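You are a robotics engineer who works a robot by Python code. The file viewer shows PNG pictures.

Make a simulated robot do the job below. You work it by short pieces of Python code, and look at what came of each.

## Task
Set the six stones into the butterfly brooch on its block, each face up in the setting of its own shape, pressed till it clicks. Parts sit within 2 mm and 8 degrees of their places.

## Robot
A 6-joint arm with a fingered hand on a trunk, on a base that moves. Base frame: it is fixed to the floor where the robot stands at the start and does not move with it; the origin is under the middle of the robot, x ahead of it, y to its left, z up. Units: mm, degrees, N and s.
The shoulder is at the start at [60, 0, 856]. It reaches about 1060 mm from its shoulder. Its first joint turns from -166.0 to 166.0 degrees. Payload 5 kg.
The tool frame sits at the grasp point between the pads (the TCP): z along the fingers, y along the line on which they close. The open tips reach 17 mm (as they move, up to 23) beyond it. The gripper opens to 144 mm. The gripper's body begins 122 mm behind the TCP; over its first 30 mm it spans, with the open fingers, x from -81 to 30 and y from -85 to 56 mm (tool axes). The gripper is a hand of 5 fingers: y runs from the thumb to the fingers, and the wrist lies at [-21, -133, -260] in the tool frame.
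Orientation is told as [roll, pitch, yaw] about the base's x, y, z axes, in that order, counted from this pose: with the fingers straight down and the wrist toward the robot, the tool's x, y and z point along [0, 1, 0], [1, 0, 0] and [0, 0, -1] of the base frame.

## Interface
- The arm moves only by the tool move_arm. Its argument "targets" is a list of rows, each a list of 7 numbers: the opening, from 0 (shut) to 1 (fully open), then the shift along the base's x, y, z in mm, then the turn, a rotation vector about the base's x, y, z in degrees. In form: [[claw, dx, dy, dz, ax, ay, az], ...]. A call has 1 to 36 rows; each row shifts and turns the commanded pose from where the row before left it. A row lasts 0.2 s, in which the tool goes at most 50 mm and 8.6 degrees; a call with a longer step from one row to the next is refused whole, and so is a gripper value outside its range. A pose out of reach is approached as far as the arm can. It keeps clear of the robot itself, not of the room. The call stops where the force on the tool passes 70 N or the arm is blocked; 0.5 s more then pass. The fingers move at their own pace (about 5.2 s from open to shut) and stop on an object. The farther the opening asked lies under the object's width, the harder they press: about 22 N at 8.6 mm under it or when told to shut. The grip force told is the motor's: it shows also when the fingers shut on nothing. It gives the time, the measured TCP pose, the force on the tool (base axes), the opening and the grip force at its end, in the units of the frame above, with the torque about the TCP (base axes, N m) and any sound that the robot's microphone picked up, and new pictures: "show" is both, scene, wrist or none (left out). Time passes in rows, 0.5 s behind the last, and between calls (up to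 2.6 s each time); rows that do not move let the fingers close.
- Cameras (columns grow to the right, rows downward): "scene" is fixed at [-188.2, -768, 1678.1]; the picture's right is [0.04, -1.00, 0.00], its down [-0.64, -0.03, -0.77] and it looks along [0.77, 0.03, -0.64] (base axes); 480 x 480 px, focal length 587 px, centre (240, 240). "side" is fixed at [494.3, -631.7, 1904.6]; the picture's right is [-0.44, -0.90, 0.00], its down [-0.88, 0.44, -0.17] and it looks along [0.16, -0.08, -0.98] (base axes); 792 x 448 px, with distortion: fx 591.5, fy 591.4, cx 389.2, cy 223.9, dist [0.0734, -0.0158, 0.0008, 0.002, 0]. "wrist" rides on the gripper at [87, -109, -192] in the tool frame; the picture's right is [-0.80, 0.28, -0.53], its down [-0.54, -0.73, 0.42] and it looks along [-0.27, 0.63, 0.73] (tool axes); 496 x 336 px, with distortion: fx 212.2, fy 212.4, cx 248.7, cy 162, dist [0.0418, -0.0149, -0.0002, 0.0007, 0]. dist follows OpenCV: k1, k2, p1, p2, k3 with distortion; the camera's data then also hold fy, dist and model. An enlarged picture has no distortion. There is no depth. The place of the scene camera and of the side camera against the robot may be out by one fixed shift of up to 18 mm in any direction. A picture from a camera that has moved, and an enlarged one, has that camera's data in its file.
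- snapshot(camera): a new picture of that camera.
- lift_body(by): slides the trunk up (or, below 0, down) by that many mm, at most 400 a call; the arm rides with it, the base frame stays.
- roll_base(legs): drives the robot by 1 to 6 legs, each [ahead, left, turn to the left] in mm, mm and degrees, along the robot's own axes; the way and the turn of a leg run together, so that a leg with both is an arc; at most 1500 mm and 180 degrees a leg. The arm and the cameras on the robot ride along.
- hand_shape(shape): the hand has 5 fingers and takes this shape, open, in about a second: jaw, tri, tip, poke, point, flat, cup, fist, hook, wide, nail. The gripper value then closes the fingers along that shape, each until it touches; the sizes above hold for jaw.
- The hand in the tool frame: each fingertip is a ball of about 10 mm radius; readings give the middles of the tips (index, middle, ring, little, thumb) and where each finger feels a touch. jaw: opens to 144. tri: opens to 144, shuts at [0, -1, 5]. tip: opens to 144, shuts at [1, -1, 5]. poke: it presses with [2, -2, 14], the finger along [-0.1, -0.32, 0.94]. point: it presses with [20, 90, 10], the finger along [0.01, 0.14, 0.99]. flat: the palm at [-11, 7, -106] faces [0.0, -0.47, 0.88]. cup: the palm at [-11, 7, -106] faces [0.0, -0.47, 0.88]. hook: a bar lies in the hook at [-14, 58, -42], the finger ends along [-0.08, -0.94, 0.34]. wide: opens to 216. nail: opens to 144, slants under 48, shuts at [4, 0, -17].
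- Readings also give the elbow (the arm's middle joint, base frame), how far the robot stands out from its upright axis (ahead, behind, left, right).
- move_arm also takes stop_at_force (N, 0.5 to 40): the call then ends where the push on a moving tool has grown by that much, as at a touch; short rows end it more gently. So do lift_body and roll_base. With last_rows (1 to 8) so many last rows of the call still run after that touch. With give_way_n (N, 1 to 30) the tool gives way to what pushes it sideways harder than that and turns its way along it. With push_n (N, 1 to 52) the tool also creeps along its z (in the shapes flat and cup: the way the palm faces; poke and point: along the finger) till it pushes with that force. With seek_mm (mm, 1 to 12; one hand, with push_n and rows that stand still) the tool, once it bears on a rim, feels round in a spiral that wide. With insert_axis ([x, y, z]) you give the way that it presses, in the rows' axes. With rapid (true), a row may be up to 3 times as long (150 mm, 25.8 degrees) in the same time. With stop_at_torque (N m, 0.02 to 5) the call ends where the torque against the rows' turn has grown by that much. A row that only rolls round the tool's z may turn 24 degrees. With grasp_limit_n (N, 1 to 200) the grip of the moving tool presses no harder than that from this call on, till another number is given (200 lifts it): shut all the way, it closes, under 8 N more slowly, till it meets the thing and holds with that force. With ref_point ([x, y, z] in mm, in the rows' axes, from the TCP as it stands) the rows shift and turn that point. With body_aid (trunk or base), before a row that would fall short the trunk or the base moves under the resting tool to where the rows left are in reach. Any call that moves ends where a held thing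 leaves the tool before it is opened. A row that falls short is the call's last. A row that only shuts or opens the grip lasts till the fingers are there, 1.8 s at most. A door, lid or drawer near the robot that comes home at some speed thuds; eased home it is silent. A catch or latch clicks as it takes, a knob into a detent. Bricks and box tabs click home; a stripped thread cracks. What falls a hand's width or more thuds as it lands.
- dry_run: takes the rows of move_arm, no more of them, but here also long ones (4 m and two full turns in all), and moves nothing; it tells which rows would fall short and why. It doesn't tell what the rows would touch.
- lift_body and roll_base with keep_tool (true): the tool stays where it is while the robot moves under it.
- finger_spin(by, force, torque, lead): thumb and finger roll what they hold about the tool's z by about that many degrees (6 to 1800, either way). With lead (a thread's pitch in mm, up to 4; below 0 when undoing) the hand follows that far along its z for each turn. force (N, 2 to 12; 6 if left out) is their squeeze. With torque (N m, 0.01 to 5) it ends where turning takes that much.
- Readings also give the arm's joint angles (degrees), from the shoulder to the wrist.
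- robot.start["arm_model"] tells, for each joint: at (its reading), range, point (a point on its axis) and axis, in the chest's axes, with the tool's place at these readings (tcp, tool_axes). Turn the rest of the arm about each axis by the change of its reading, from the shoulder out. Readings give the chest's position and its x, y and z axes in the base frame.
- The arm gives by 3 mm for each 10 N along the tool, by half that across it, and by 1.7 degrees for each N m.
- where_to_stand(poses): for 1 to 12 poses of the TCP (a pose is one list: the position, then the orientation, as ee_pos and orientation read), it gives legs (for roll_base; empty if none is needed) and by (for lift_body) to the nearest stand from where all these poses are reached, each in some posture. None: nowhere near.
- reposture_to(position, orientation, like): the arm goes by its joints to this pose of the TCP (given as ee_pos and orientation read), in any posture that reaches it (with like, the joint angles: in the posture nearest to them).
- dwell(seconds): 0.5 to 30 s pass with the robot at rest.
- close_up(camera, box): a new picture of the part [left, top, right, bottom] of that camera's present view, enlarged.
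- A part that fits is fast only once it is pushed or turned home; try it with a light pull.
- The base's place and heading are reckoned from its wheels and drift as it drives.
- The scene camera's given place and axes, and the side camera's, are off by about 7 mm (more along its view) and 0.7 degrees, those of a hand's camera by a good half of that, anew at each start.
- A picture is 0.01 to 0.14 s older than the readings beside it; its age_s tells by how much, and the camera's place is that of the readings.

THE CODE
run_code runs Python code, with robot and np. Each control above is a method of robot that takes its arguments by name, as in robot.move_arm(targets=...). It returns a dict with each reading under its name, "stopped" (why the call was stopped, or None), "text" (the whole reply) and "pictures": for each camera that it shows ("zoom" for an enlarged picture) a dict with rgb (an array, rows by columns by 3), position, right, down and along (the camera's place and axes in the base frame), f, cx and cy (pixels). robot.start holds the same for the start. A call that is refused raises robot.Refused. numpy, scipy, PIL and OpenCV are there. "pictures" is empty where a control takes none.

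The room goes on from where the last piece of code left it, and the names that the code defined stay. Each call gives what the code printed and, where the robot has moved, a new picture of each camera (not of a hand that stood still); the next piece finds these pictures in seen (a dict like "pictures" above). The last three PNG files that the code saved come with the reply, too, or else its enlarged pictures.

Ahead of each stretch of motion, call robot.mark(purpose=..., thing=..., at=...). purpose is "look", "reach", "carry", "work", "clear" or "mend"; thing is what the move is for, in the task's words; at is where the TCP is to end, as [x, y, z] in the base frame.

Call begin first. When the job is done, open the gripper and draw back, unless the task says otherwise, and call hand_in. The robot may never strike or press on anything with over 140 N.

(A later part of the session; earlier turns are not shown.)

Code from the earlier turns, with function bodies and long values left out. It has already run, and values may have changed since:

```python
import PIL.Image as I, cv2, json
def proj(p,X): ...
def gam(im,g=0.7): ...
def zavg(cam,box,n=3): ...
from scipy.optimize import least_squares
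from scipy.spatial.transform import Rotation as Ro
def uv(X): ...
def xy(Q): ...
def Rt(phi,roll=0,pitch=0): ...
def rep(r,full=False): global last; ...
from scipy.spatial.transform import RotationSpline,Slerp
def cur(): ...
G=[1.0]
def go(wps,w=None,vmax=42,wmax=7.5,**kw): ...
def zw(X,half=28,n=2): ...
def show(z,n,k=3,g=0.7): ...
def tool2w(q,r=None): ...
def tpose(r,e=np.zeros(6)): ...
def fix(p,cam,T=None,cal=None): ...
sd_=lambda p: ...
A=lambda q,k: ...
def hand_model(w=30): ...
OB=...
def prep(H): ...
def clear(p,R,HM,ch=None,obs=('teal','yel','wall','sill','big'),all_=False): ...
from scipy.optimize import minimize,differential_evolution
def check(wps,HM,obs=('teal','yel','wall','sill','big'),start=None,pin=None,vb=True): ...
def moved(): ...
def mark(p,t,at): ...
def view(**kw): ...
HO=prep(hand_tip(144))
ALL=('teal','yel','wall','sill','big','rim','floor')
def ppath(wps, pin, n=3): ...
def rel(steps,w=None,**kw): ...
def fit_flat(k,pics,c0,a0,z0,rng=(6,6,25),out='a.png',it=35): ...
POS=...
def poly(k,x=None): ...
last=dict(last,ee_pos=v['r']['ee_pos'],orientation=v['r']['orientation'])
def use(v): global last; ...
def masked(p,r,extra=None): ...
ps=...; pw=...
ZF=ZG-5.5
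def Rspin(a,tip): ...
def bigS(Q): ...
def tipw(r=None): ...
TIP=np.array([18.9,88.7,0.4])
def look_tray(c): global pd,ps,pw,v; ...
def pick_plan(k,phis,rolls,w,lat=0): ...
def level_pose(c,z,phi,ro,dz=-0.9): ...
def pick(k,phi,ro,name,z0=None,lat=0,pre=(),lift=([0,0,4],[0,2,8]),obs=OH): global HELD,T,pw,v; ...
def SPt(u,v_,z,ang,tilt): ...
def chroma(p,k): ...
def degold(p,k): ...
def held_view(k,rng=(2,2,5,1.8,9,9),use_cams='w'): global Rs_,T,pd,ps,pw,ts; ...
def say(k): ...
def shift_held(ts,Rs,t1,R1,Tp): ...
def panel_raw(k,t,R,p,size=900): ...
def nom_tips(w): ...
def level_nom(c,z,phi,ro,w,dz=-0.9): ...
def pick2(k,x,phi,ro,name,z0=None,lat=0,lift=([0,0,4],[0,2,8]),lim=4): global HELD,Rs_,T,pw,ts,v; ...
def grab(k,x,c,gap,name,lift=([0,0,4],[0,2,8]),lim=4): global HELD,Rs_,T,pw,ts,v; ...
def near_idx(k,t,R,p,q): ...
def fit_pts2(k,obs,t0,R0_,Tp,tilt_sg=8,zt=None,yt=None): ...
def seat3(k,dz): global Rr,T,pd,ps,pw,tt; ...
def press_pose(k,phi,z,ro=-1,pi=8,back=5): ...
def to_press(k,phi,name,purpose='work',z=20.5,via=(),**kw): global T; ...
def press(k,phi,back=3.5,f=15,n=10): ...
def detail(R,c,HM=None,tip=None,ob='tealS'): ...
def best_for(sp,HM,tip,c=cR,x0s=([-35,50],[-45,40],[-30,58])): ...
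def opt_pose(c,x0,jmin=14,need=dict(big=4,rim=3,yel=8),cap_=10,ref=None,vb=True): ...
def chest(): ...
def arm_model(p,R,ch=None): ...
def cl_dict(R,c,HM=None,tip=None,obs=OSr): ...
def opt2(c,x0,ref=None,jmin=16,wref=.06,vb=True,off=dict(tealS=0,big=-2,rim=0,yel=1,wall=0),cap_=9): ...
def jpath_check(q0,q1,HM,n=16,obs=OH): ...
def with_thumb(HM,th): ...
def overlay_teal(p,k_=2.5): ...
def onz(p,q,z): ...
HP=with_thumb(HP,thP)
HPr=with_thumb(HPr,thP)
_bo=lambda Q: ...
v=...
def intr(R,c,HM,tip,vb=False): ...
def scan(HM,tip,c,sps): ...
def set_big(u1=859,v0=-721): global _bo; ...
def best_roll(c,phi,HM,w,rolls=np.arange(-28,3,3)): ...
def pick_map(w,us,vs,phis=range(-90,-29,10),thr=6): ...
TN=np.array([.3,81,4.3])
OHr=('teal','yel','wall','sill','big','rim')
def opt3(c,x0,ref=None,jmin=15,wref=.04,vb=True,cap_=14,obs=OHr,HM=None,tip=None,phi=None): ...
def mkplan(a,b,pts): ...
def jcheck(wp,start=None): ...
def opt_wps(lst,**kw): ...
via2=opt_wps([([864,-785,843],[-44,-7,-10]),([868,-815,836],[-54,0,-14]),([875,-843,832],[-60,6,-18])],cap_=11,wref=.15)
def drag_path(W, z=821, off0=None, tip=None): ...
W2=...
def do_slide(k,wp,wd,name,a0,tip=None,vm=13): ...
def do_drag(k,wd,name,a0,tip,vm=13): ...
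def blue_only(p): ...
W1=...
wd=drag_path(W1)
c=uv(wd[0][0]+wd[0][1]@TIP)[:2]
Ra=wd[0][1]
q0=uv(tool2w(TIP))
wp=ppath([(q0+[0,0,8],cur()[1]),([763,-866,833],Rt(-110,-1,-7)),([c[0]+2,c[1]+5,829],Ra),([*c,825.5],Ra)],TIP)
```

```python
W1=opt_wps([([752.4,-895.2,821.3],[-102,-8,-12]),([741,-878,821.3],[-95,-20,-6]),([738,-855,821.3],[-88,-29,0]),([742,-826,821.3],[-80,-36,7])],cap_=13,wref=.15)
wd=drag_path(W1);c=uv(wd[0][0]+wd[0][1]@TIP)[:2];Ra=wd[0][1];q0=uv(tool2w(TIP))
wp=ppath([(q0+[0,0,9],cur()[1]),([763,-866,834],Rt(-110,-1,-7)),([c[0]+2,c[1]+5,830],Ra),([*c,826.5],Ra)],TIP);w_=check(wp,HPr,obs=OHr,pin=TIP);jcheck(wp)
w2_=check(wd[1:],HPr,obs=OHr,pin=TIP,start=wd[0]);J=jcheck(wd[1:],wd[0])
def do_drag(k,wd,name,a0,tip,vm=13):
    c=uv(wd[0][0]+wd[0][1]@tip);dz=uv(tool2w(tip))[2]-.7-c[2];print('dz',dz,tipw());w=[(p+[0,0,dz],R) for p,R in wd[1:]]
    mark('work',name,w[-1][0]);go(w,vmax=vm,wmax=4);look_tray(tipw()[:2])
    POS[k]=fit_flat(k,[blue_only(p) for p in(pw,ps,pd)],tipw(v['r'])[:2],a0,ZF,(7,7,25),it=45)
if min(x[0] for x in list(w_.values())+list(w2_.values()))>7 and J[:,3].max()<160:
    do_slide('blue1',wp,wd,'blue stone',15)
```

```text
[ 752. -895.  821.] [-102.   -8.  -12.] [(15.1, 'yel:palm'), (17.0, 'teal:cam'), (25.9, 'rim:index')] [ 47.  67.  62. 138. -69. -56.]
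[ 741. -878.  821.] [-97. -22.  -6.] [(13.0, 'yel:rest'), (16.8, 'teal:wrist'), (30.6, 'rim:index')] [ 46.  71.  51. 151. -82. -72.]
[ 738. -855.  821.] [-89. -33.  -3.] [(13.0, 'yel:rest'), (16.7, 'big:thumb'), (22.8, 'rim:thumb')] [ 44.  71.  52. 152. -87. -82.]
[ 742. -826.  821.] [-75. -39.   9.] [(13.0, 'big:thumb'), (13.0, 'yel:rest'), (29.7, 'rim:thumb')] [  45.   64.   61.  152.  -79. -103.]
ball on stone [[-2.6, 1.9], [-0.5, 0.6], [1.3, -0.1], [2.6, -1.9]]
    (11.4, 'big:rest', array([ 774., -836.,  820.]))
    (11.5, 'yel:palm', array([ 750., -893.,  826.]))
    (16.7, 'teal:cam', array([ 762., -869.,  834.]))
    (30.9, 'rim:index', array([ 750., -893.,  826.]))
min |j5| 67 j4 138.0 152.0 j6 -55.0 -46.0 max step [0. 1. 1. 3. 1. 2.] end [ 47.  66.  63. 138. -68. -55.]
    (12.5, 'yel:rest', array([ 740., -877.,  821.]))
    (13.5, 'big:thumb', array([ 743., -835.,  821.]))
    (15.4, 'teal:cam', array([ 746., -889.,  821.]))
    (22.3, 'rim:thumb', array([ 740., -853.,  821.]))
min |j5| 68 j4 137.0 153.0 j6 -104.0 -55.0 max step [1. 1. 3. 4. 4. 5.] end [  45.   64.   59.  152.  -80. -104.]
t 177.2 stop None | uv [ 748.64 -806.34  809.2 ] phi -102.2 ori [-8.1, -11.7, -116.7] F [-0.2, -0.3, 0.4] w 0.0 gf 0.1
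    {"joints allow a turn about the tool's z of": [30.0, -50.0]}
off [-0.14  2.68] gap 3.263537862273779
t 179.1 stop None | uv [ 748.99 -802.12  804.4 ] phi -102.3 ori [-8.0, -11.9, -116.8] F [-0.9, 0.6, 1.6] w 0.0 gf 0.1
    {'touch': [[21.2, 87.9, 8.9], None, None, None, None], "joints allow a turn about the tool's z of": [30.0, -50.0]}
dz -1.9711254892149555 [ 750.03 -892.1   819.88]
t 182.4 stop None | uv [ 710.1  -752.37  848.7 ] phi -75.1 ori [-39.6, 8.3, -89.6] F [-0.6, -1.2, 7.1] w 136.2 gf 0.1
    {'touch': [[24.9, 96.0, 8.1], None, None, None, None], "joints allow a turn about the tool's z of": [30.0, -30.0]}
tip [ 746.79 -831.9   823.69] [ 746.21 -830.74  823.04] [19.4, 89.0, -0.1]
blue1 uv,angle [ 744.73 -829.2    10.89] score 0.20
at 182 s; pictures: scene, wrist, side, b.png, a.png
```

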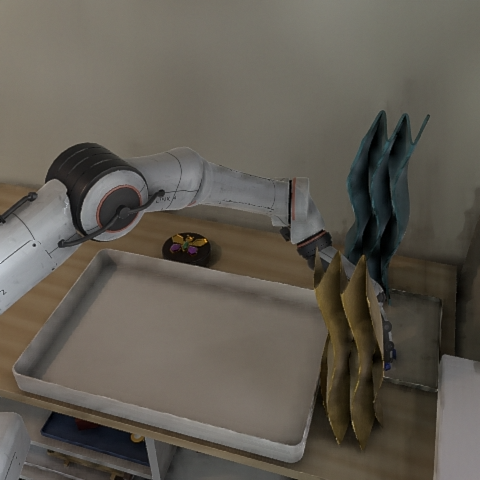

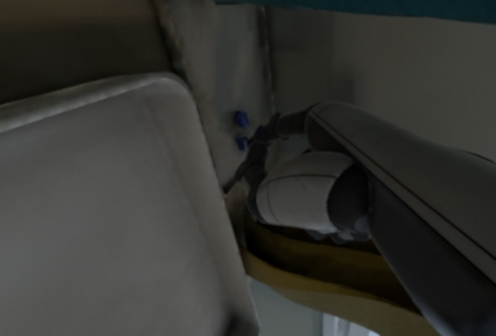

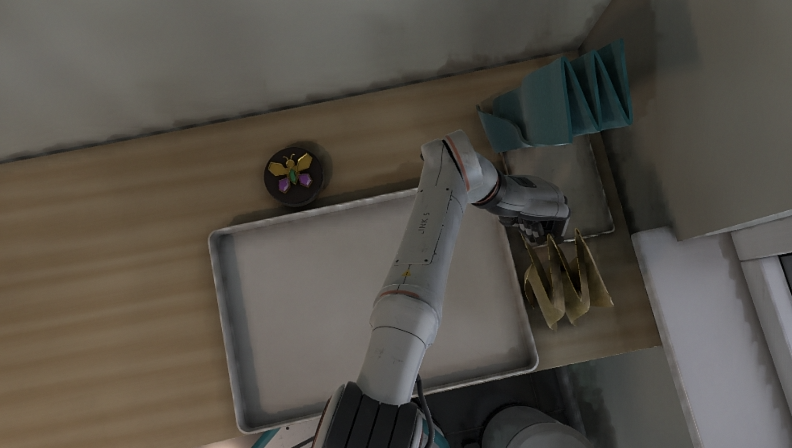

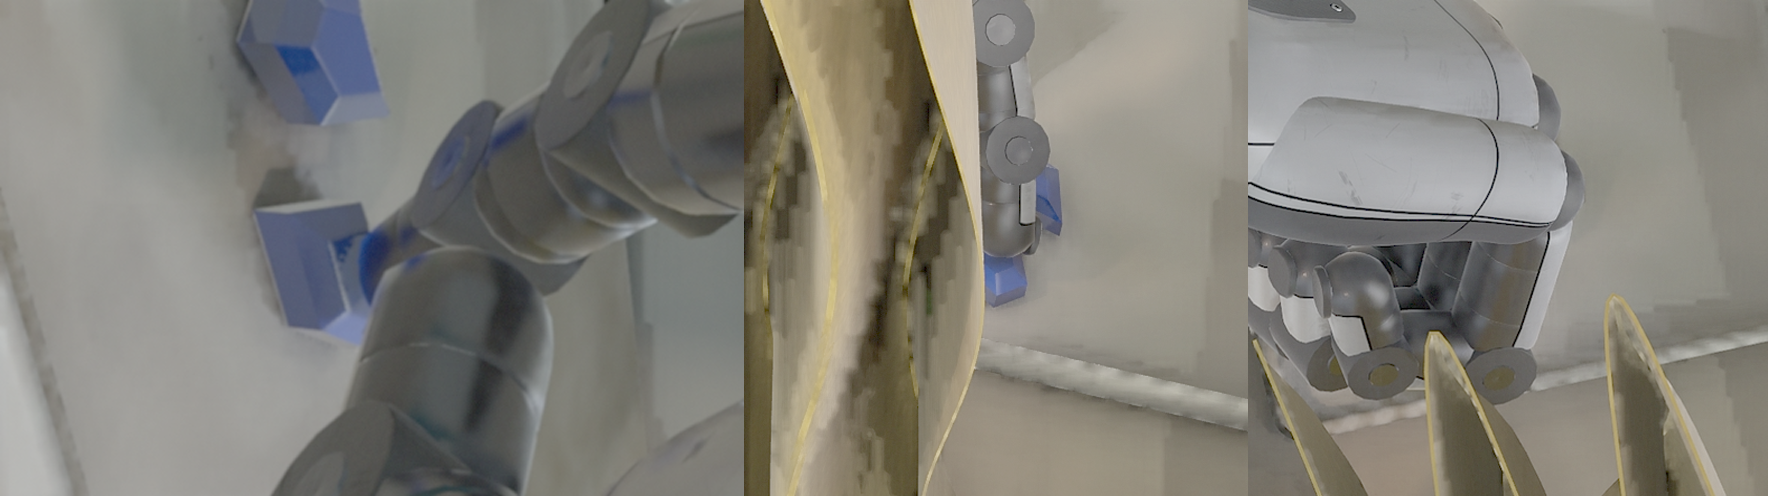

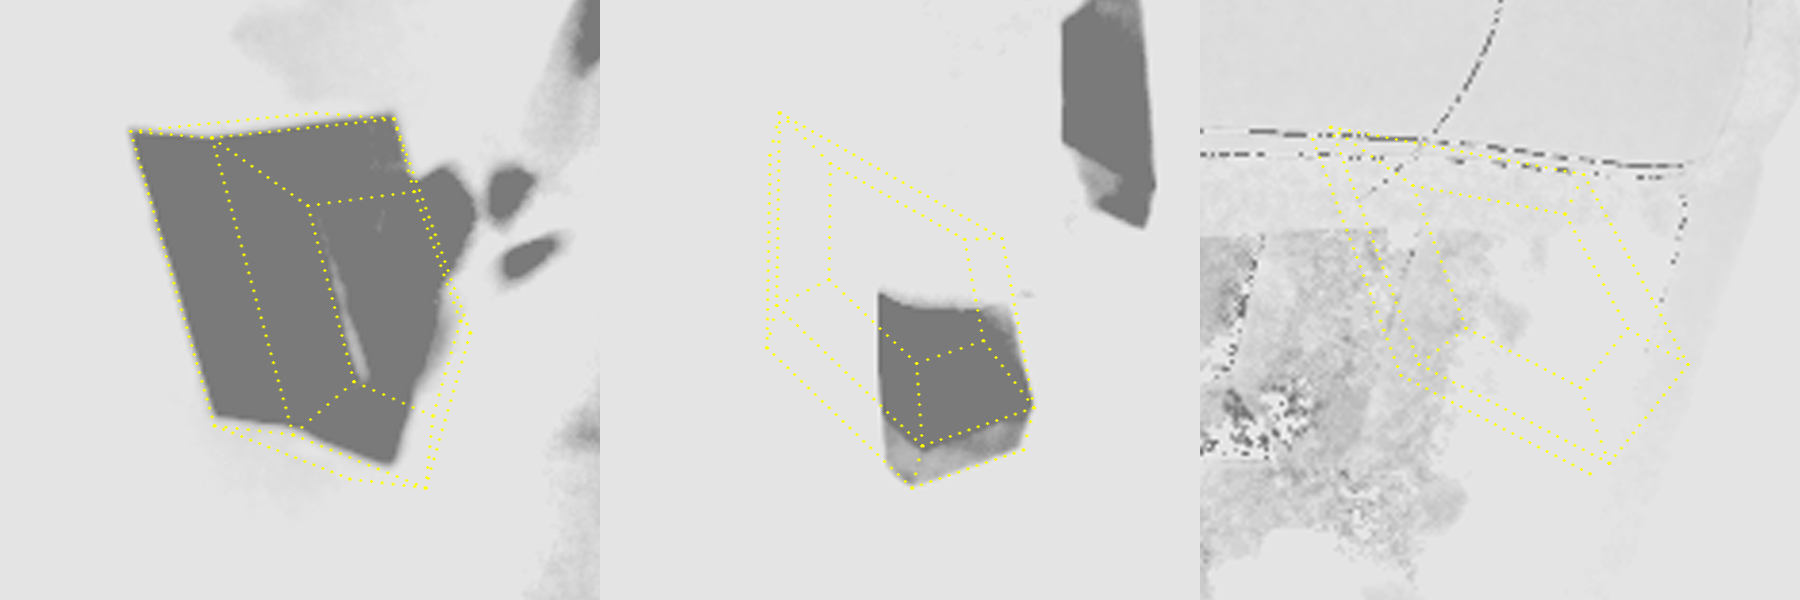

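```python
POS['red']=np.array([910.2,-778.0,0.])
def side_eval(R,c,HM=None,tip=TN):
    HM=HM or HO;p=xy(c)-R@tip;r=clear(p,R,HM,obs=('yel','big','wall'),all_=True)
    if r[0]==-99: return None
    d={l.split(':')[0]:(x,l) for x,l in r};S,lab=HM;Q=uv(p+S[:,:3]@R.T);m=np.linalg.norm(S[:,:3]-tip,axis=1)>12
    q,a=arm_model(p,R);Qa=np.vstack([Q[m],uv(a[:,:3])]);ra=np.r_[S[m,3],a[:,3]];la=list(np.array(lab)[m])+['arm']*len(a)
    ds=OB['tealS'](Qa)-ra;d['teal']=(round(ds.min(),1),'teal:'+la[ds.argmin()]);dr=OB['rim'](Qa)-ra;d['rim']=(round(dr.min(),1),'rim:'+la[dr.argmin()])
    return d,q
def side_cost(R,c,HM=None,tip=TN,cap_=10):
    e=side_eval(R,c,HM,tip)
    if e is None: return 1e3
    d,q=e;x=np.minimum([d['yel'][0],d['big'][0]-2,d['wall'][0]-5,d['teal'][0]+4,d['rim'][0]+3],cap_)
    return -x.min()-.1*x.sum()+.5*max(0,18-abs(q[4]))+.3*max(0,abs(q[3])-152)
CS=[[912,-774],[895,-773],[878,-777],[858,-788],[830,-804],[802,-818]]
for ti,sp in((46,100),(44,110),(42,100),(42,120),(40,110),(38,100),(38,120),(40,85)):
    print('tilt',ti,'spin',sp,'down in tool',Rspin([-70,ti,sp],TN).T@[0,0,-1.])
    for c in CS:
        azs=np.arange(-100,-29,3.);co=[side_cost(Rspin([az,ti,sp],TN),[*c,822]) for az in azs];az=azs[np.argmin(co)];d,q=side_eval(Rspin([az,ti,sp],TN),[*c,822]);good=azs[np.array(co)<min(co)+1.5]
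        print('   ',c,az,(good.min(),good.max()),sorted(d.values())[:3],q[3:].round())
```

```text
dex'), (np.float64(6.7), 'rim:index'), (9.1, 'big:rest')] [139. -51.  29.]
    [895, -773] -91.0 (np.float64(-97.0), np.float64(-88.0)) [(np.float64(1.2), 'teal:rest'), (np.float64(6.0), 'rim:index'), (11.9, 'big:rest')] [146. -62.  35.]
    [878, -777] -94.0 (np.float64(-97.0), np.float64(-94.0)) [(np.float64(-1.7), 'teal:rest'), (5.9, 'big:rest'), (np.float64(6.8), 'rim:index')] [146. -64.  38.]
    [858, -788] -94.0 (np.float64(-97.0), np.float64(-94.0)) [(np.float64(-9.5), 'teal:rest'), (-4.9, 'big:rest'), (np.float64(12.5), 'rim:index')] [143. -60.  39.]
    [830, -804] -100.0 (np.float64(-100.0), np.float64(-61.0)) [(np.float64(-15.2), 'teal:thumb'), (-13.6, 'big:rest'), (np.float64(21.5), 'rim:index')] [146. -65.  42.]
    [802, -818] -49.0 (np.float64(-52.0), np.float64(-49.0)) [(-8.7, 'yel:palm'), (-7.6, 'big:rest'), (np.float64(18.8), 'teal:thumb')] [22. -9. 89.]
tilt 44 spin 110 down in tool [-0.61  0.66  0.44]
    [912, -774] -82.0 (np.float64(-82.0), np.float64(-76.0)) [(np.float64(-1.8), 'teal:rest'), (np.float64(5.2), 'rim:index'), (16.0, 'big:rest')] [142. -51.  36.]
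    [895, -773] -88.0 (np.float64(-94.0), np.float64(-79.0)) [(np.float64(-0.4), 'teal:rest'), (np.float64(4.7), 'rim:index'), (9.4, 'big:index')] [145. -57.  41.]
    [878, -777] -85.0 (np.float64(-91.0), np.float64(-85.0)) [(np.float64(-2.8), 'teal:rest'), (3.7, 'big:rest'), (np.float64(5.9), 'rim:index')] [139. -50.  41.]
    [858, -788] -85.0 (np.float64(-85.0), np.float64(-85.0)) [(np.float64(-10.3), 'teal:thumb'), (-4.9, 'big:rest'), (np.float64(11.5), 'rim:index')] [136. -47.  42.]
    [830, -804] -100.0 (np.float64(-100.0), np.float64(-61.0)) [(np.float64(-15.4), 'teal:thumb'), (-4.4, 'big:rest'), (np.float64(18.5), 'rim:index')] [148. -64.  50.]
    [802, -818] -67.0 (np.float64(-91.0), np.float64(-61.0)) [(np.float64(-14.7), 'teal:thumb'), (-10.9, 'big:rest'), (19.7, 'yel:cam')] [102. -21.  43.]
tilt 42 spin 100 down in tool [-0.61  0.58  0.53]
    [912, -774] -82.0 (np.float64(-85.0), np.float64(-76.0)) [(np.float64(-3.8), 'teal:rest'), (np.float64(7.4), 'rim:index'), (17.5, 'big:rest')] [147. -52.  22.]
    [895, -773] -91.0 (np.float64(-94.0), np.float64(-82.0)) [(np.float64(-2.1), 'teal:rest'), (np.float64(6.6), 'rim:index'), (16.6, 'big:index')] [152. -62.  29.]
    [878, -777] -85.0 (np.float64(-94.0), np.float64(-85.0)) [(np.float64(-3.4), 'teal:rest'), (2.7, 'big:rest'), (np.float64(8.3), 'rim:index')] [144. -51.  27.]
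    [858, -788] -88.0 (np.float64(-97.0), np.float64(-88.0)) [(np.float64(-11.5), 'teal:rest'), (-5.1, 'big:rest'), (np.float64(14.5), 'rim:index')] [144. -52.  29.]
    [830, -804] -67.0 (np.float64(-76.0), np.float64(-61.0)) [(-9.5, 'big:rest'), (np.float64(9.5), 'teal:thumb'), (np.float64(32.2), 'rim:index')] [121. -24.  18.]
    [802, -818] -64.0 (np.float64(-85.0), np.float64(-61.0)) [(-9.5, 'big:rest'), (np.float64(-5.0), 'teal:thumb'), (17.0, 'yel:wrist')] [112. -18.  19.]
tilt 42 spin 120 down in tool [-0.53  0.75  0.39]
    [912, -774] -82.0 (np.float64(-82.0), np.float64(-73.0)) [(np.float64(-3.5), 'teal:rest'), (np.float64(3.8), 'rim:index'), (15.2, 'big:index')] [145. -51.  42.]
    [895, -773] -82.0 (np.float64(-91.0), np.float64(-70.0)) [(np.float64(-2.5), 'teal:rest'), (np.float64(3.6), 'rim:index'), (6.9, 'big:index')] [142. -48.  45.]
    [878, -777] -73.0 (np.float64(-85.0), np.float64(-70.0)) [(np.float64(-5.2), 'teal:rest'), (2.3, 'big:rest'), (np.float64(5.5), 'rim:index')] [131. -35.  41.]
    [858, -788] -61.0 (np.float64(-73.0), np.float64(-58.0)) [(-4.1, 'big:rest'), (np.float64(7.0), 'teal:thumb'), (np.float64(14.8), 'rim:index')] [117. -19.  34.]
    [830, -804] -58.0 (np.float64(-67.0), np.float64(-55.0)) [(np.float64(-10.6), 'teal:thumb'), (-4.1, 'big:rest'), (20.6, 'yel:cam')] [107. -13.  36.]
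    [802, -818] -67.0 (np.float64(-70.0), np.float64(-64.0)) [(np.float64(-6.8), 'teal:thumb'), (-4.1, 'big:rest'), (6.9, 'yel:cam')] [111. -20.  44.]
tilt 40 spin 110 down in tool [-0.55  0.68  0.49]
    [912, -774] -85.0 (np.float64(-88.0), np.float64(-76.0)) [(np.float64(-4.9), 'teal:rest'), (np.float64(5.7), 'rim:index'), (22.5, 'big:index')] [153. -57.  31.]
    [895, -773] -88.0 (np.float64(-91.0), np.float64(-70.0)) [(np.float64(-3.9), 'teal:rest'), (np.float64(5.4), 'rim:index'), (13.2, 'big:index')] [152. -58.  35.]
    [878, -777] -76.0 (np.float64(-85.0), np.float64(-73.0)) [(np.float64(-5.4), 'teal:rest'), (3.2, 'big:rest'), (np.float64(7.6), 'rim:index')] [140. -39.  27.]
    [858, -788] -64.0 (np.float64(-79.0), np.float64(-58.0)) [(-3.8, 'big:rest'), (np.float64(7.7), 'teal:rest'), (np.float64(17.2), 'rim:index')] [132. -23.  15.]
    [830, -804] -61.0 (np.float64(-67.0), np.float64(-58.0)) [(-3.8, 'big:rest'), (np.float64(-1.7), 'teal:thumb'), (23.4, 'yel:arm')] [127. -17.  12.]
    [802, -818] -76.0 (np.float64(-91.0), np.float64(-64.0)) [(np.float64(-14.2), 'teal:thumb'), (-3.8, 'big:rest'), (34.2, 'yel:arm')] [130. -30.  28.]
tilt 38 spin 100 down in tool [-0.56  0.6   0.57]
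    [912, -774] -79.0 (np.float64(-88.0), np.float64(-73.0)) [(np.float64(-7.7), 'teal:rest'), (np.float64(8.3), 'rim:index'), (21.7, 'big:rest')] [154. -50.  12.]
    [895, -773] -82.0 (np.float64(-91.0), np.float64(-67.0)) [(np.float64(-6.3), 'teal:rest'), (np.float64(7.7), 'rim:index'), (15.4, 'big:rest')] [152. -51.  16.]
    [878, -777] -76.0 (np.float64(-85.0), np.float64(-76.0)) [(np.float64(-5.3), 'teal:rest'), (-0.1, 'big:rest'), (np.float64(10.0), 'rim:index')] [147. -41.  11.]
    [858, -788] -76.0 (np.float64(-82.0), np.float64(-52.0)) [(np.float64(-3.0), 'teal:rest'), (-2.3, 'big:rest'), (np.float64(17.3), 'rim:index')] [145. -38.  11.]
    [830, -804] -64.0 (np.float64(-73.0), np.float64(-58.0)) [(-2.3, 'big:rest'), (np.float64(8.2), 'teal:thumb'), (22.7, 'yel:arm')] [139. -23.  -5.]
    [802, -818] -61.0 (np.float64(-64.0), np.float64(-61.0)) [(np.float64(-7.0), 'teal:thumb'), (-2.2, 'big:rest'), (1.0, 'yel:wrist')] [138. -17. -11.]
tilt 38 spin 120 down in tool [-0.48  0.75  0.44]
    [912, -774] -79.0 (np.float64(-85.0), np.float64(-73.0)) [(np.float64(-7.3), 'teal:rest'), (np.float64(4.7), 'rim:index'), (19.6, 'big:index')] [152. -49.  32.]
    [895, -773] -82.0 (np.float64(-85.0), np.float64(-70.0)) [(np.float64(-6.2), 'teal:rest'), (np.float64(4.3), 'rim:index'), (10.9, 'big:index')] [151. -50.  37.]
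    [878, -777] -52.0 (np.float64(-55.0), np.float64(-52.0)) [(np.float64(-2.9), 'teal:rest'), (2.5, 'big:rest'), (np.float64(9.5), 'rim:index')] [151. -16.  -9.]
    [858, -788] -58.0 (np.float64(-64.0), np.float64(-55.0)) [(2.5, 'big:rest'), (np.float64(2.7), 'teal:thumb'), (np.float64(16.6), 'rim:index')] [142. -18.   6.]
    [830, -804] -52.0 (np.float64(-61.0), np.float64(-52.0)) [(np.float64(-9.6), 'teal:thumb'), (2.6, 'big:rest'), (3.3, 'yel:wrist')] [153. -11. -17.]
    [802, -818] -61.0 (np.float64(-61.0), np.float64(-61.0)) [(np.float64(-4.6), 'teal:thumb'), (1.4, 'yel:wrist'), (2.6, 'big:rest')] [135. -15.  11.]
tilt 40 spin 85 down in tool [-0.59  0.46  0.66]
    [912, -774] -85.0 (np.float64(-85.0), np.float64(-67.0)) [(np.float64(-10.6), 'teal:palm'), (np.float64(10.2), 'rim:index'), (18.6, 'big:rest')] [154. -58.   5.]
    [895, -773] -88.0 (np.float64(-94.0), np.float64(-82.0)) [(np.float64(-4.5), 'teal:rest'), (np.float64(9.7), 'rim:index'), (11.5, 'big:rest')] [154. -59.   9.]
    [878, -777] -88.0 (np.float64(-94.0), np.float64(-88.0)) [(np.float64(-4.7), 'teal:rest'), (0.4, 'big:rest'), (np.float64(11.2), 'rim:index')] [151. -56.  10.]
    [858, -788] -73.0 (np.float64(-94.0), np.float64(-55.0)) [(-6.9, 'big:rest'), (np.float64(6.7), 'teal:rest'), (np.float64(20.5), 'rim:index')] [138. -35.  -2.]
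    [830, -804] -61.0 (np.float64(-88.0), np.float64(-58.0)) [(-6.9, 'big:rest'), (np.float64(5.9), 'teal:cam'), (24.6, 'yel:arm')] [130. -19. -15.]
    [802, -818] -58.0 (np.float64(-67.0), np.float64(-58.0)) [(-4.1, 'yel:wrist'), (-2.0, 'big:rest'), (np.float64(24.0), 'teal:thumb')] [126. -13. -19.]
at 182 s; pictures: none, as the robot has not moved
```

```python
HM=prep(hand_model(18))
for u in range(805,881,15):
    print(u,' | '.join('%d:'%v_+','.join('%d/%d(%d)'%(phi,b[1],b[0]) for phi in range(-120,-59,10) for b in[best_roll((u,v_),phi,HM,18,np.arange(-15,31,3))] if b[0]>=6) for v_ in(-810,-818,-828)))
OHf=OHr+('floor',)
for c in([884,-778],[872,-780],[850,-795],[825,-812]):
    for x0 in([-100,20,3],[-75,10,15]): opt3([*c,822.3],x0,HM=HO,tip=TN,obs=('tealS','yel','wall','big'),cap_=12)
```

```text
805 -810:-70/-9(10) | -818:-80/-6(13),-70/-12(8) | -828:-70/-12(7)
820 -810: | -818:-80/-3(11) | -828:
835 -810: | -818: | -828:
850 -810: | -818: | -828:
865 -810: | -818: | -828:
880 -810: | -818: | -828:
[ 884. -778.  822.] [-88.  24.  11.] [(-1.1, 'tealS:index'), (7.7, 'big:rest'), (26.0, 'yel:arm')] [ 48.  53.  80. 152. -21. -81.]
[ 884. -778.  822.] [-75.  10.  15.] (-99, 'ik') None
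[ 872. -780.  822.] [-91.  24.  13.] [(8.6, 'tealS:palm'), (9.1, 'big:thumb'), (24.5, 'yel:arm')] [ 49.  52.  80. 154. -23. -79.]
[ 872. -780.  822.] [-75.  10.  15.] (-99, 'ik') None
[ 850. -795.  822.] [-101.   21.   13.] [(13.1, 'big:rest'), (19.6, 'tealS:palm'), (31.7, 'yel:arm')] [ 48.  53.  77. 152. -33. -66.]
[ 850. -795.  822.] [-75.  10.  15.] (-99, 'ik') None
[ 825. -812.  822.] [-115.   21.   11.] [(13.0, 'big:rest'), (15.4, 'tealS:thumb'), (53.2, 'yel:arm')] [ 46.  57.  70. 151. -45. -47.]
[ 825. -812.  822.] [-75.  10.  15.] (-99, 'ik') None
at 182 s; pictures: none, as the robot has not moved
```

```python
def to_spin(R,tip=TN):
    r=least_squares(lambda a:Ro.from_matrix(Rspin(a,tip)@R.T).as_rotvec(),[-80,40,30]);return r.x
print(to_spin(Rt(-91,24,13)),to_spin(Rt(-90,8,8)))
def opt_side(c,a,wc=(.3,.3,.3),wa=(.03,.03,.3),HM=None,tip=TN):
    c=np.array(c,float);a=np.array(a,float)
    f=lambda x:side_cost(Rspin(a+x[3:],tip),c+x[:3],HM,tip)+(np.abs(x[:3])*wc).sum()+(np.abs(x[3:])*wa).sum()
    x=np.zeros(6)
    for st in(1,.4): x=minimize(f,x,method='Nelder-Mead',options=dict(initial_simplex=np.vstack([x,x+np.diag([3,3,3,7,4,5])*st]),maxfev=220)).x
    d,q=side_eval(Rspin(a+x[3:],tip),c+x[:3],HM,tip);print((c+x[:3]).round(1),(a+x[3:]).round(),[(float(p),l) for p,l in sorted(d.values())[:3]],q[3:].round())
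    return c+x[:3],a+x[3:]
SW=[opt_side([835,-790,858],[-85,32,20],wc=(.1,.1,.1)),opt_side([858,-775,848],[-90,36,45],wc=(.1,.1,.1)),opt_side([870,-768,840],[-93,40,65],wc=(.1,.1,.1)),opt_side([878,-766,835],[-95,44,85],wc=(.1,.1,.1)),
    opt_side([886,-768,831],[-93,47,102],wc=(.3,.3,.5),wa=(.03,.03,.05)),opt_side([898,-769,829],[-88,48,105],wc=(5,2,5),wa=(.03,.03,.03)),opt_side([912,-776,824],[-80,48,105],wc=(5,5,5),wa=(.03,.03,.03)),opt_side([895,-772,824],[-88,48,105],wc=(5,5,5),wa=(.03,.03,.03)),opt_side([878,-773,824],[-93,46,105],wc=(5,5,5),wa=(.03,.03,.03))]
```

```text
[-51.85  36.18  49.39] [-71.78  32.89  20.74]
[ 832.2 -790.   858. ] [-75.  37.  20.] [(6.0, 'teal:palm'), (12.0, 'big:thumb'), (49.4, 'yel:palm')] [147. -43. -71.]
[ 853.5 -775.   847. ] [-90.  49.  45.] [(9.2, 'teal:palm'), (12.0, 'big:rest'), (39.2, 'rim:index')] [137. -60. -11.]
[ 869.4 -768.   840. ] [-85.  41.  65.] [(6.0, 'teal:palm'), (12.0, 'big:rest'), (29.3, 'rim:index')] [148. -54.  -9.]
[ 878.  -764.9  835. ] [-96.  46.  85.] [(6.0, 'teal:rest'), (12.0, 'big:rest'), (21.2, 'rim:index')] [150. -68.  24.]
[ 886. -768.  831.] [-94.  48.  95.] [(6.0, 'teal:rest'), (12.1, 'big:index'), (15.3, 'rim:index')] [145. -67.  36.]
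[ 898. -769.  829.] [-87.  48. 105.] [(4.7, 'teal:index'), (11.8, 'rim:index'), (12.0, 'big:index')] [138. -56.  42.]
[ 912. -776.  824.] [-84.  48. 112.] [(-2.3, 'teal:index'), (6.4, 'rim:index'), (12.0, 'big:rest')] [136. -53.  46.]
[ 895. -772.  824.] [-88.  47. 106.] [(3.1, 'teal:rest'), (6.8, 'rim:index'), (9.1, 'big:rest')] [139. -57.  42.]
[ 878. -773.  824.] [-93.  46. 102.] [(1.4, 'teal:rest'), (7.5, 'big:index'), (7.6, 'rim:index')] [145. -62.  40.]
at 182 s; pictures: none, as the robot has not moved
```

```python
def SWp(c,a,tip=TN): R=Rspin(a,tip);return xy(c)-R@tip,R
sw0=SWp([820,-794,860],[-76,38,20]);print(clear(*sw0,HO,obs=ALL,all_=True),clear(*sw0,HP,obs=ALL,all_=True))
q0=uv(tool2w(TIP));q1=uv(sw0[0]+sw0[1]@TIP);Rm=Slerp([0,1],Ro.from_matrix([cur()[1],sw0[1]]))(.45).as_matrix()
wp=ppath([(q0+[0,0,10],cur()[1]),((q0+q1)/2+[0,0,6],Rm),(q1,sw0[1])],TIP);w_=check(wp,HPr,obs=OHr,pin=TIP);J=jcheck(wp)
if min(x[0] for x in w_.values())>7 and J[:,3].max()<160 and clear(*sw0,HO,obs=ALL)[0]>7:
    mark('reach','red stone',SWp([912,-776,824],[-84,48,108])[0])
    rel([[0,0,2.5]]);go(wp,vmax=20,wmax=6);rep(robot.hand_shape(shape='nail'));G[0]=1;print(last['fingertips'],last['joint angles'])
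    def ovl(p,HM,k_=2,r=None,g=.5):
        im=cv2.resize(gam(p['rgb'],g),None,fx=k_,fy=k_,interpolation=cv2.INTER_CUBIC)
        for s in HM[0][::2]:
            X=tool2w(s[:3],r);d=(X-p['position'])@p['along']
            if d>60: cv2.circle(im,tuple((proj(p,X)[0]*k_).astype(int).tolist()),int(p['f']*s[3]/d*k_),(255,255,0),1)
        return im
    zq=sd_(zavg('side',[420,120,600,250],2));I.fromarray(ovl(zq,HO)).save('a.png')
```

```text
[(10.6, 'big:thumb'), (13.8, 'teal:palm'), (38.1, 'yel:palm'), (43.4, 'floor:index'), (46.8, 'rim:index'), (154.7, 'sill:index'), (156.2, 'wall:index')] [(11.0, 'teal:thumb'), (38.1, 'yel:palm'), (50.5, 'big:thumb'), (66.1, 'floor:index'), (70.9, 'rim:index'), (151.1, 'wall:index'), (157.3, 'sill:rest')]
    (11.0, 'teal:thumb', array([ 837., -803.,  866.]))
    (14.8, 'yel:rest', array([ 746., -832.,  834.]))
    (17.3, 'big:thumb', array([ 746., -832.,  824.]))
    (32.1, 'rim:thumb', array([ 746., -832.,  824.]))
min |j5| 42 j4 143.0 153.0 j6 -104.0 -67.0 max step [0. 1. 2. 2. 3. 3.] end [ 45.  49.  80. 143. -42. -67.]
t 182.9 stop None | uv [ 709.16 -749.93  849.  ] phi -75.4 ori [-39.6, 8.5, -89.9] F [-1.3, -1.3, 4.7] w 0.0 gf 0.0
    {'touch': [[28.0, 95.5, 7.1], None, None, None, None], "joints allow a turn about the tool's z of": [30.0, -30.0]}
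t 185.8 stop None | uv [ 823.53 -713.32  868.6 ] phi -93.0 ori [9.3, 3.6, -107.5] F [-0.6, 0.5, -0.2] w 0.0 gf 0.1
    {"joints allow a turn about the tool's z of": [20.0, -30.0]}
t 186.7 stop None | uv [ 823.51 -713.23  868.5 ] phi -93.0 ori [9.2, 3.6, -107.5] F [0.4, -0.3, 0.3] w 131.4 gf 0.2
[[0.0, 81.4, 4.0], [-12.7, -4.9, -67.6], [-35.0, -10.4, -79.6], [-52.6, -13.1, -91.3], [2.4, -73.6, 5.9]] [45.6, 49.1, 0.0, 80.1, 144.2, -41.8, -68.8]
at 187 s; pictures: scene, wrist, side, a.png
```

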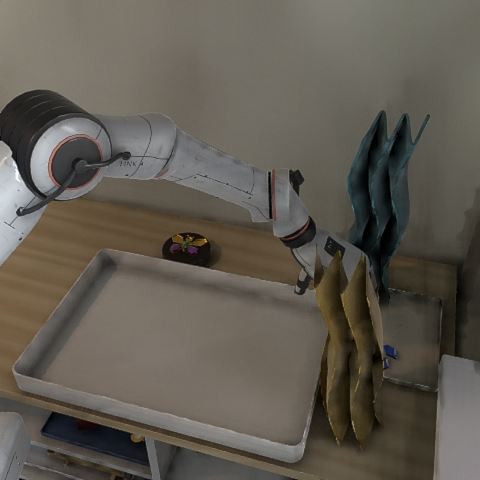

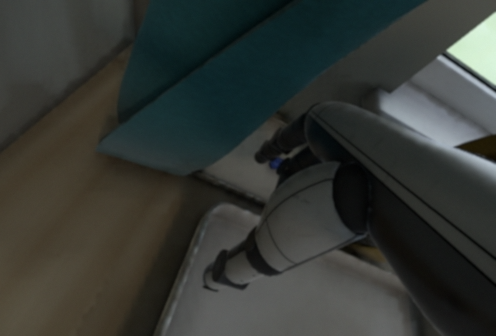

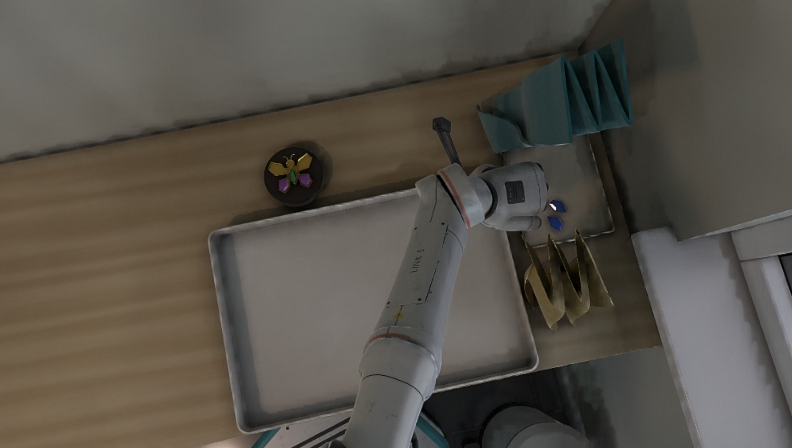

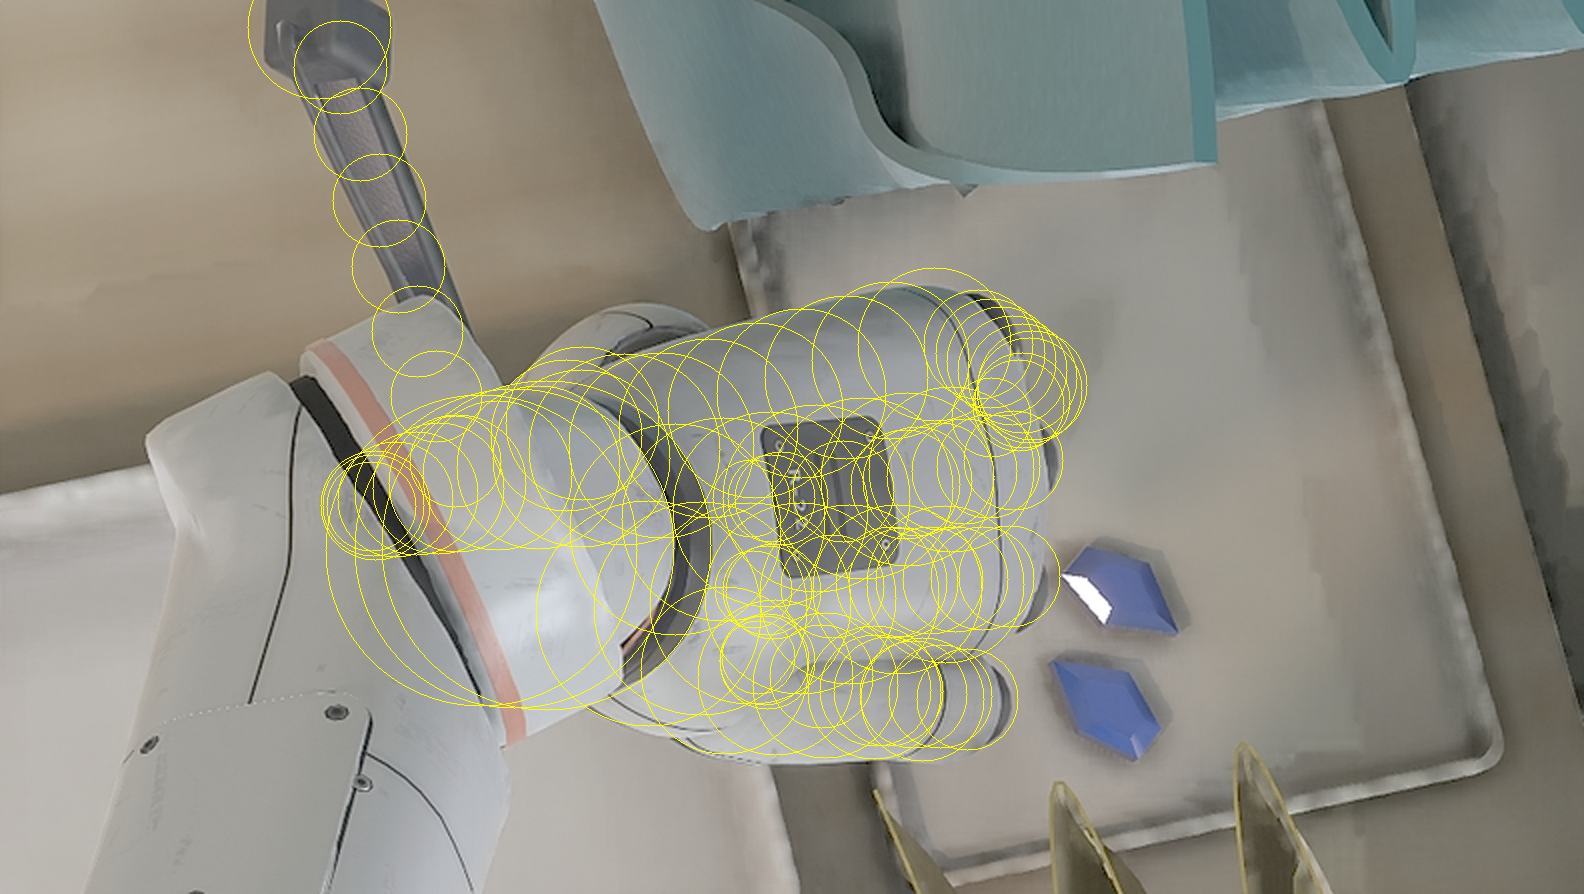

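```python
for k_ in('blue1','blue2'): POS[k_]=fit_flat(k_,[zq],POS[k_][:2],POS[k_][2],ZF,(4,4,10),out=None)
S,lab=HO;HO=(np.vstack([S,[[19,-44,-128,19],[14,-56,-108,18]]]),lab+['thumb']*2)
SA=[([838,-785,855],[-82,42,33]),([854,-775,848],[-87,44,48]),([868,-768,841],[-90,44,66]),([877,-765,836],[-94,46,84]),([885,-767.5,832],[-93,48,97]),([892,-768.5,830],[-90,48,103])]
wp=[SWp(c,a) for c,a in SA];w_=check(wp,HO,obs=('tealS','yel','big','rim','wall'),pin=TN);J=jcheck(wp)
if min(x[0] for x in w_.values())>2.5 and w_['big'][0]>7 and J[:,3].max()<160:
    go(wp,vmax=12,wmax=5)
    v=view();pr3=fix(zw(xy([905,-772,820]),30,2),'wrist',tpose(v['r']));show(pr3,'a.png',2,.45)
    zq=sd_(zavg('side',[420,100,560,200],2));show(zq,'b.png',2,.5);moved();print(tipw(v['r']),last['fingertips'])
```

```text
blue1 uv,angle [ 745.86 -824.85   12.1 ] score 0.57
blue2 uv,angle [ 776.95 -836.43  -49.34] score 0.58
    (-1.8, 'tealS:index', array([ 892., -768.,  830.]))
    (2.6, 'big:rest', array([ 872., -766.,  839.]))
    (8.4, 'rim:index', array([ 892., -768.,  830.]))
    (37.7, 'yel:palm', array([ 820., -794.,  859.]))
min |j5| 42 j4 140.0 148.0 j6 -69.0 42.0 max step [1. 1. 2. 2. 3. 6.] end [ 35.  69.  53. 141. -60.  42.]
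at 187 s; pictures: none, as the robot has not moved
```

```python
SA=[([838,-785,857],[-82,40,33]),([854,-774,852],[-87,41,48]),([867,-766,845],[-91,42,66]),([877,-763,838],[-95,45,84]),([886,-764,833],[-94,47.5,96]),([893,-765,830],[-90,48,103])]
wp=[SWp(c,a) for c,a in SA];w_=check(wp,HO,obs=('tealS','yel','big','rim','wall'),pin=TN);J=jcheck(wp)
for c,a in SA: d,q=side_eval(Rspin(a,TN),c);print(c,[(float(p),l) for p,l in sorted(d.values())[:3]],q[3:].round())
```

```text
(0.9, 'tealS:palm', array([ 851., -777.,  853.]))
    (7.4, 'rim:index', array([ 893., -765.,  830.]))
    (8.6, 'big:rest', array([ 872., -763.,  841.]))
    (37.7, 'yel:palm', array([ 820., -794.,  859.]))
min |j5| 42 j4 141.0 151.0 j6 -69.0 42.0 max step [1. 1. 3. 3. 3. 5.] end [ 35.  69.  53. 141. -60.  42.]
[838, -785, 857] [(5.1, 'teal:palm'), (29.3, 'big:thumb'), (51.0, 'yel:arm')] [145. -49. -45.]
[854, -774, 852] [(1.2, 'teal:palm'), (29.7, 'big:rest'), (44.1, 'rim:index')] [148. -56. -24.]
[867, -766, 845] [(5.7, 'teal:rest'), (15.0, 'big:rest'), (34.0, 'rim:index')] [150. -61.  -2.]
[877, -763, 838] [(6.7, 'teal:rest'), (13.0, 'big:rest'), (24.4, 'rim:index')] [150. -66.  22.]
[886, -764, 833] [(9.0, 'teal:rest'), (11.0, 'big:index'), (17.3, 'rim:index')] [146. -66.  36.]
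[893, -765, 830] [(5.3, 'teal:index'), (8.9, 'big:index'), (13.1, 'rim:index')] [141. -60.  42.]
at 187 s; pictures: none, as the robot has not moved
```

```python
SA=[([835,-785,857],[-82,41,33]),([849,-774,852],[-87,43,48]),([866,-766,846],[-91,42.5,66]),([877,-763,838],[-95,45,84]),([886,-764,833],[-94,47.5,96]),([893,-765,830],[-90,48,103])]
wp=[SWp(c,a) for c,a in SA];w_=check(wp,HO,obs=('tealS','yel','big','rim','wall'),pin=TN);J=jcheck(wp)
if w_['tealS'][0]>1 and w_['big'][0]>7 and J[:,3].max()<160:
    r=go(wp[:4],vmax=12,wmax=5)
    if np.linalg.norm(r['wrist_force'])<2.5: go(wp[4:],vmax=4,wmax=2.5,stop_at_force=2)
    v=view();pr3=fix(zw(xy([905,-772,820]),30,2),'wrist',tpose(v['r']));show(pr3,'a.png',2,.45)
    zq=sd_(zavg('side',[420,100,560,200],2));show(zq,'b.png',2,.5);moved();print(tipw(v['r']),last['fingertips'])
```

```text
(1.4, 'tealS:index', array([ 893., -765.,  830.]))
    (7.4, 'rim:index', array([ 893., -765.,  830.]))
    (8.7, 'big:rest', array([ 872., -763.,  842.]))
    (37.7, 'yel:palm', array([ 820., -794.,  859.]))
min |j5| 42 j4 141.0 150.0 j6 -69.0 42.0 max step [1. 1. 3. 3. 3. 6.] end [ 35.  69.  53. 141. -60.  42.]
t 192.4 stop None | uv [ 941.06 -727.24  874.4 ] phi -153.8 ori [46.3, 24.5, -168.3] F [0.1, -0.2, -0.2] w 131.6 gf 0.0
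    {"joints allow a turn about the tool's z of": [10.0, -300.0]}
t 194.3 stop None | uv [ 948.47 -737.51  878.3 ] phi -156.9 ori [56.8, 35.1, -171.4] F [0.0, -1.1, -0.5] w 131.6 gf 0.0
    {"joints allow a turn about the tool's z of": [30.0, -290.0]}
sculpture shift px [[0.0, 0.0], [0.2, 0.0], [-0.0, 0.0]]
[ 891.84 -765.55  829.35] [[0.0, 81.4, 4.0], [-12.7, -4.9, -67.6], [-34.7, -9.9, -79.4], [-52.2, -12.1, -88.3], [0.6, -82.8, 2.6]]
at 195 s; pictures: scene, wrist, side, a.png, b.png
```

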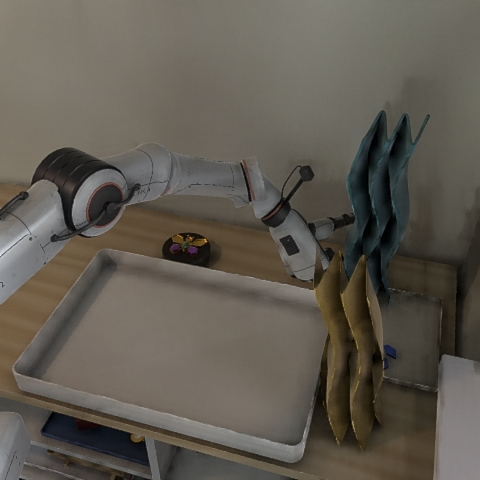

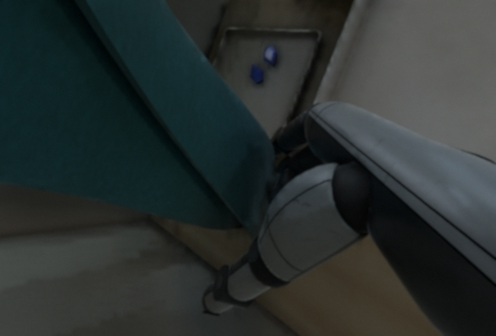

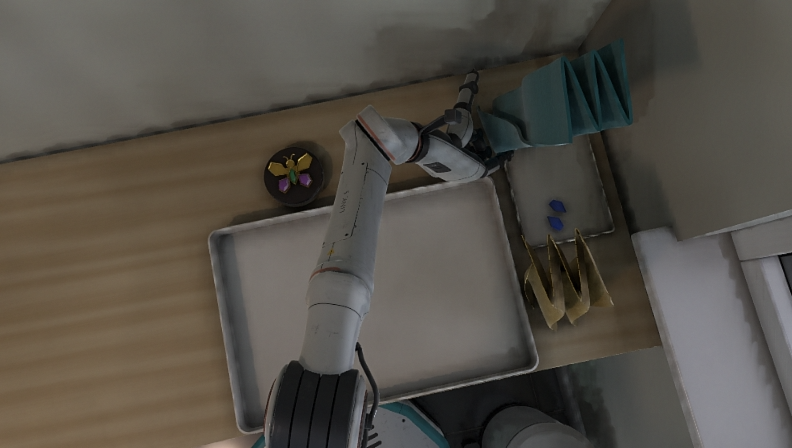

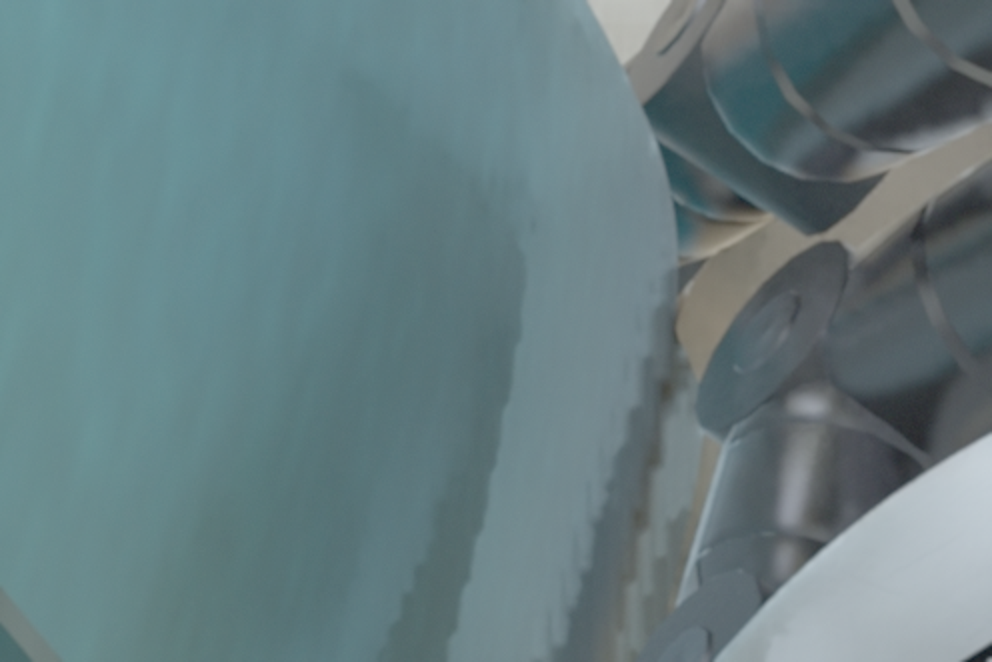

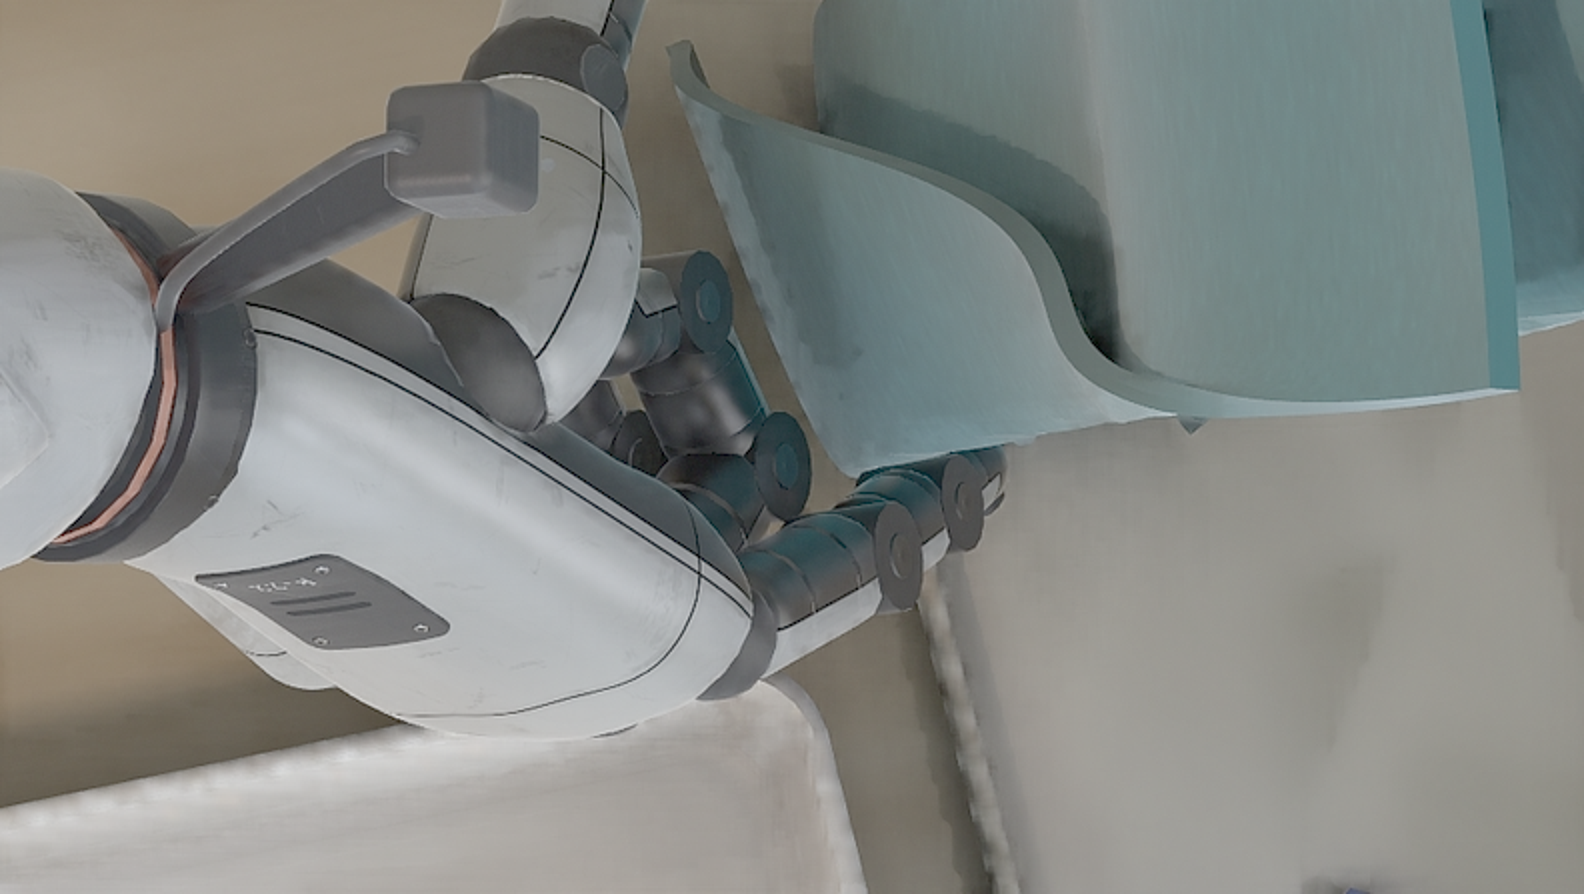

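```python
use(v)
SB=[([903,-766,829],[-87,48,106]),([911,-768.5,828.3],[-85,48,109]),([911.5,-776.5,828],[-84,48,110])]
wp=[SWp(c,a) for c,a in SB];w_=check(wp,HO,obs=('tealS','yel','big','rim','wall'),pin=TN)
for c,a in SB: d,q=side_eval(Rspin(a,TN),c);print(c,[(float(p),l) for p,l in sorted(d.values())[:3]],q[3:].round())
go(wp,vmax=2.5,wmax=1.5,stop_at_force=2)
v=view();zq=sd_(zavg('side',[450,110,560,190],2));show(zq,'b.png',2,.5);moved();print(tipw(v['r']),last['fingertips'])
```

```text
(-10.4, 'tealS:index', array([ 911., -776.,  828.]))
    (6.5, 'rim:index', array([ 906., -766.,  829.]))
    (9.0, 'big:index', array([ 892., -766.,  830.]))
    (54.9, 'wall:thumb', array([ 911., -771.,  828.]))
[903, -766, 829] [(-1.4, 'teal:index'), (11.6, 'rim:index'), (12.1, 'big:index')] [139. -57.  43.]
[911, -768.5, 828.3] [(-6.0, 'teal:index'), (10.4, 'rim:index'), (15.8, 'big:index')] [138. -55.  44.]
[911.5, -776.5, 828] [(-3.9, 'teal:index'), (10.8, 'rim:index'), (15.3, 'big:rest')] [137. -54.  43.]
t 200.1 stop None | uv [ 963.36 -746.37  881.  ] phi -154.0 ori [59.2, 40.7, -168.5] F [-0.8, 0.1, -0.4] w 131.6 gf 0.0
    {"joints allow a turn about the tool's z of": [30.0, -300.0]}
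sculpture shift px [[0.0, 0.0], [-0.3, -0.1], [0.0, -0.0]]
[ 912.12 -775.88  827.36] [[0.0, 81.4, 4.0], [-12.7, -4.9, -67.6], [-34.7, -9.9, -79.4], [-52.2, -12.1, -88.3], [0.6, -82.8, 2.6]]
at 201 s; pictures: scene, wrist, side, b.png
```

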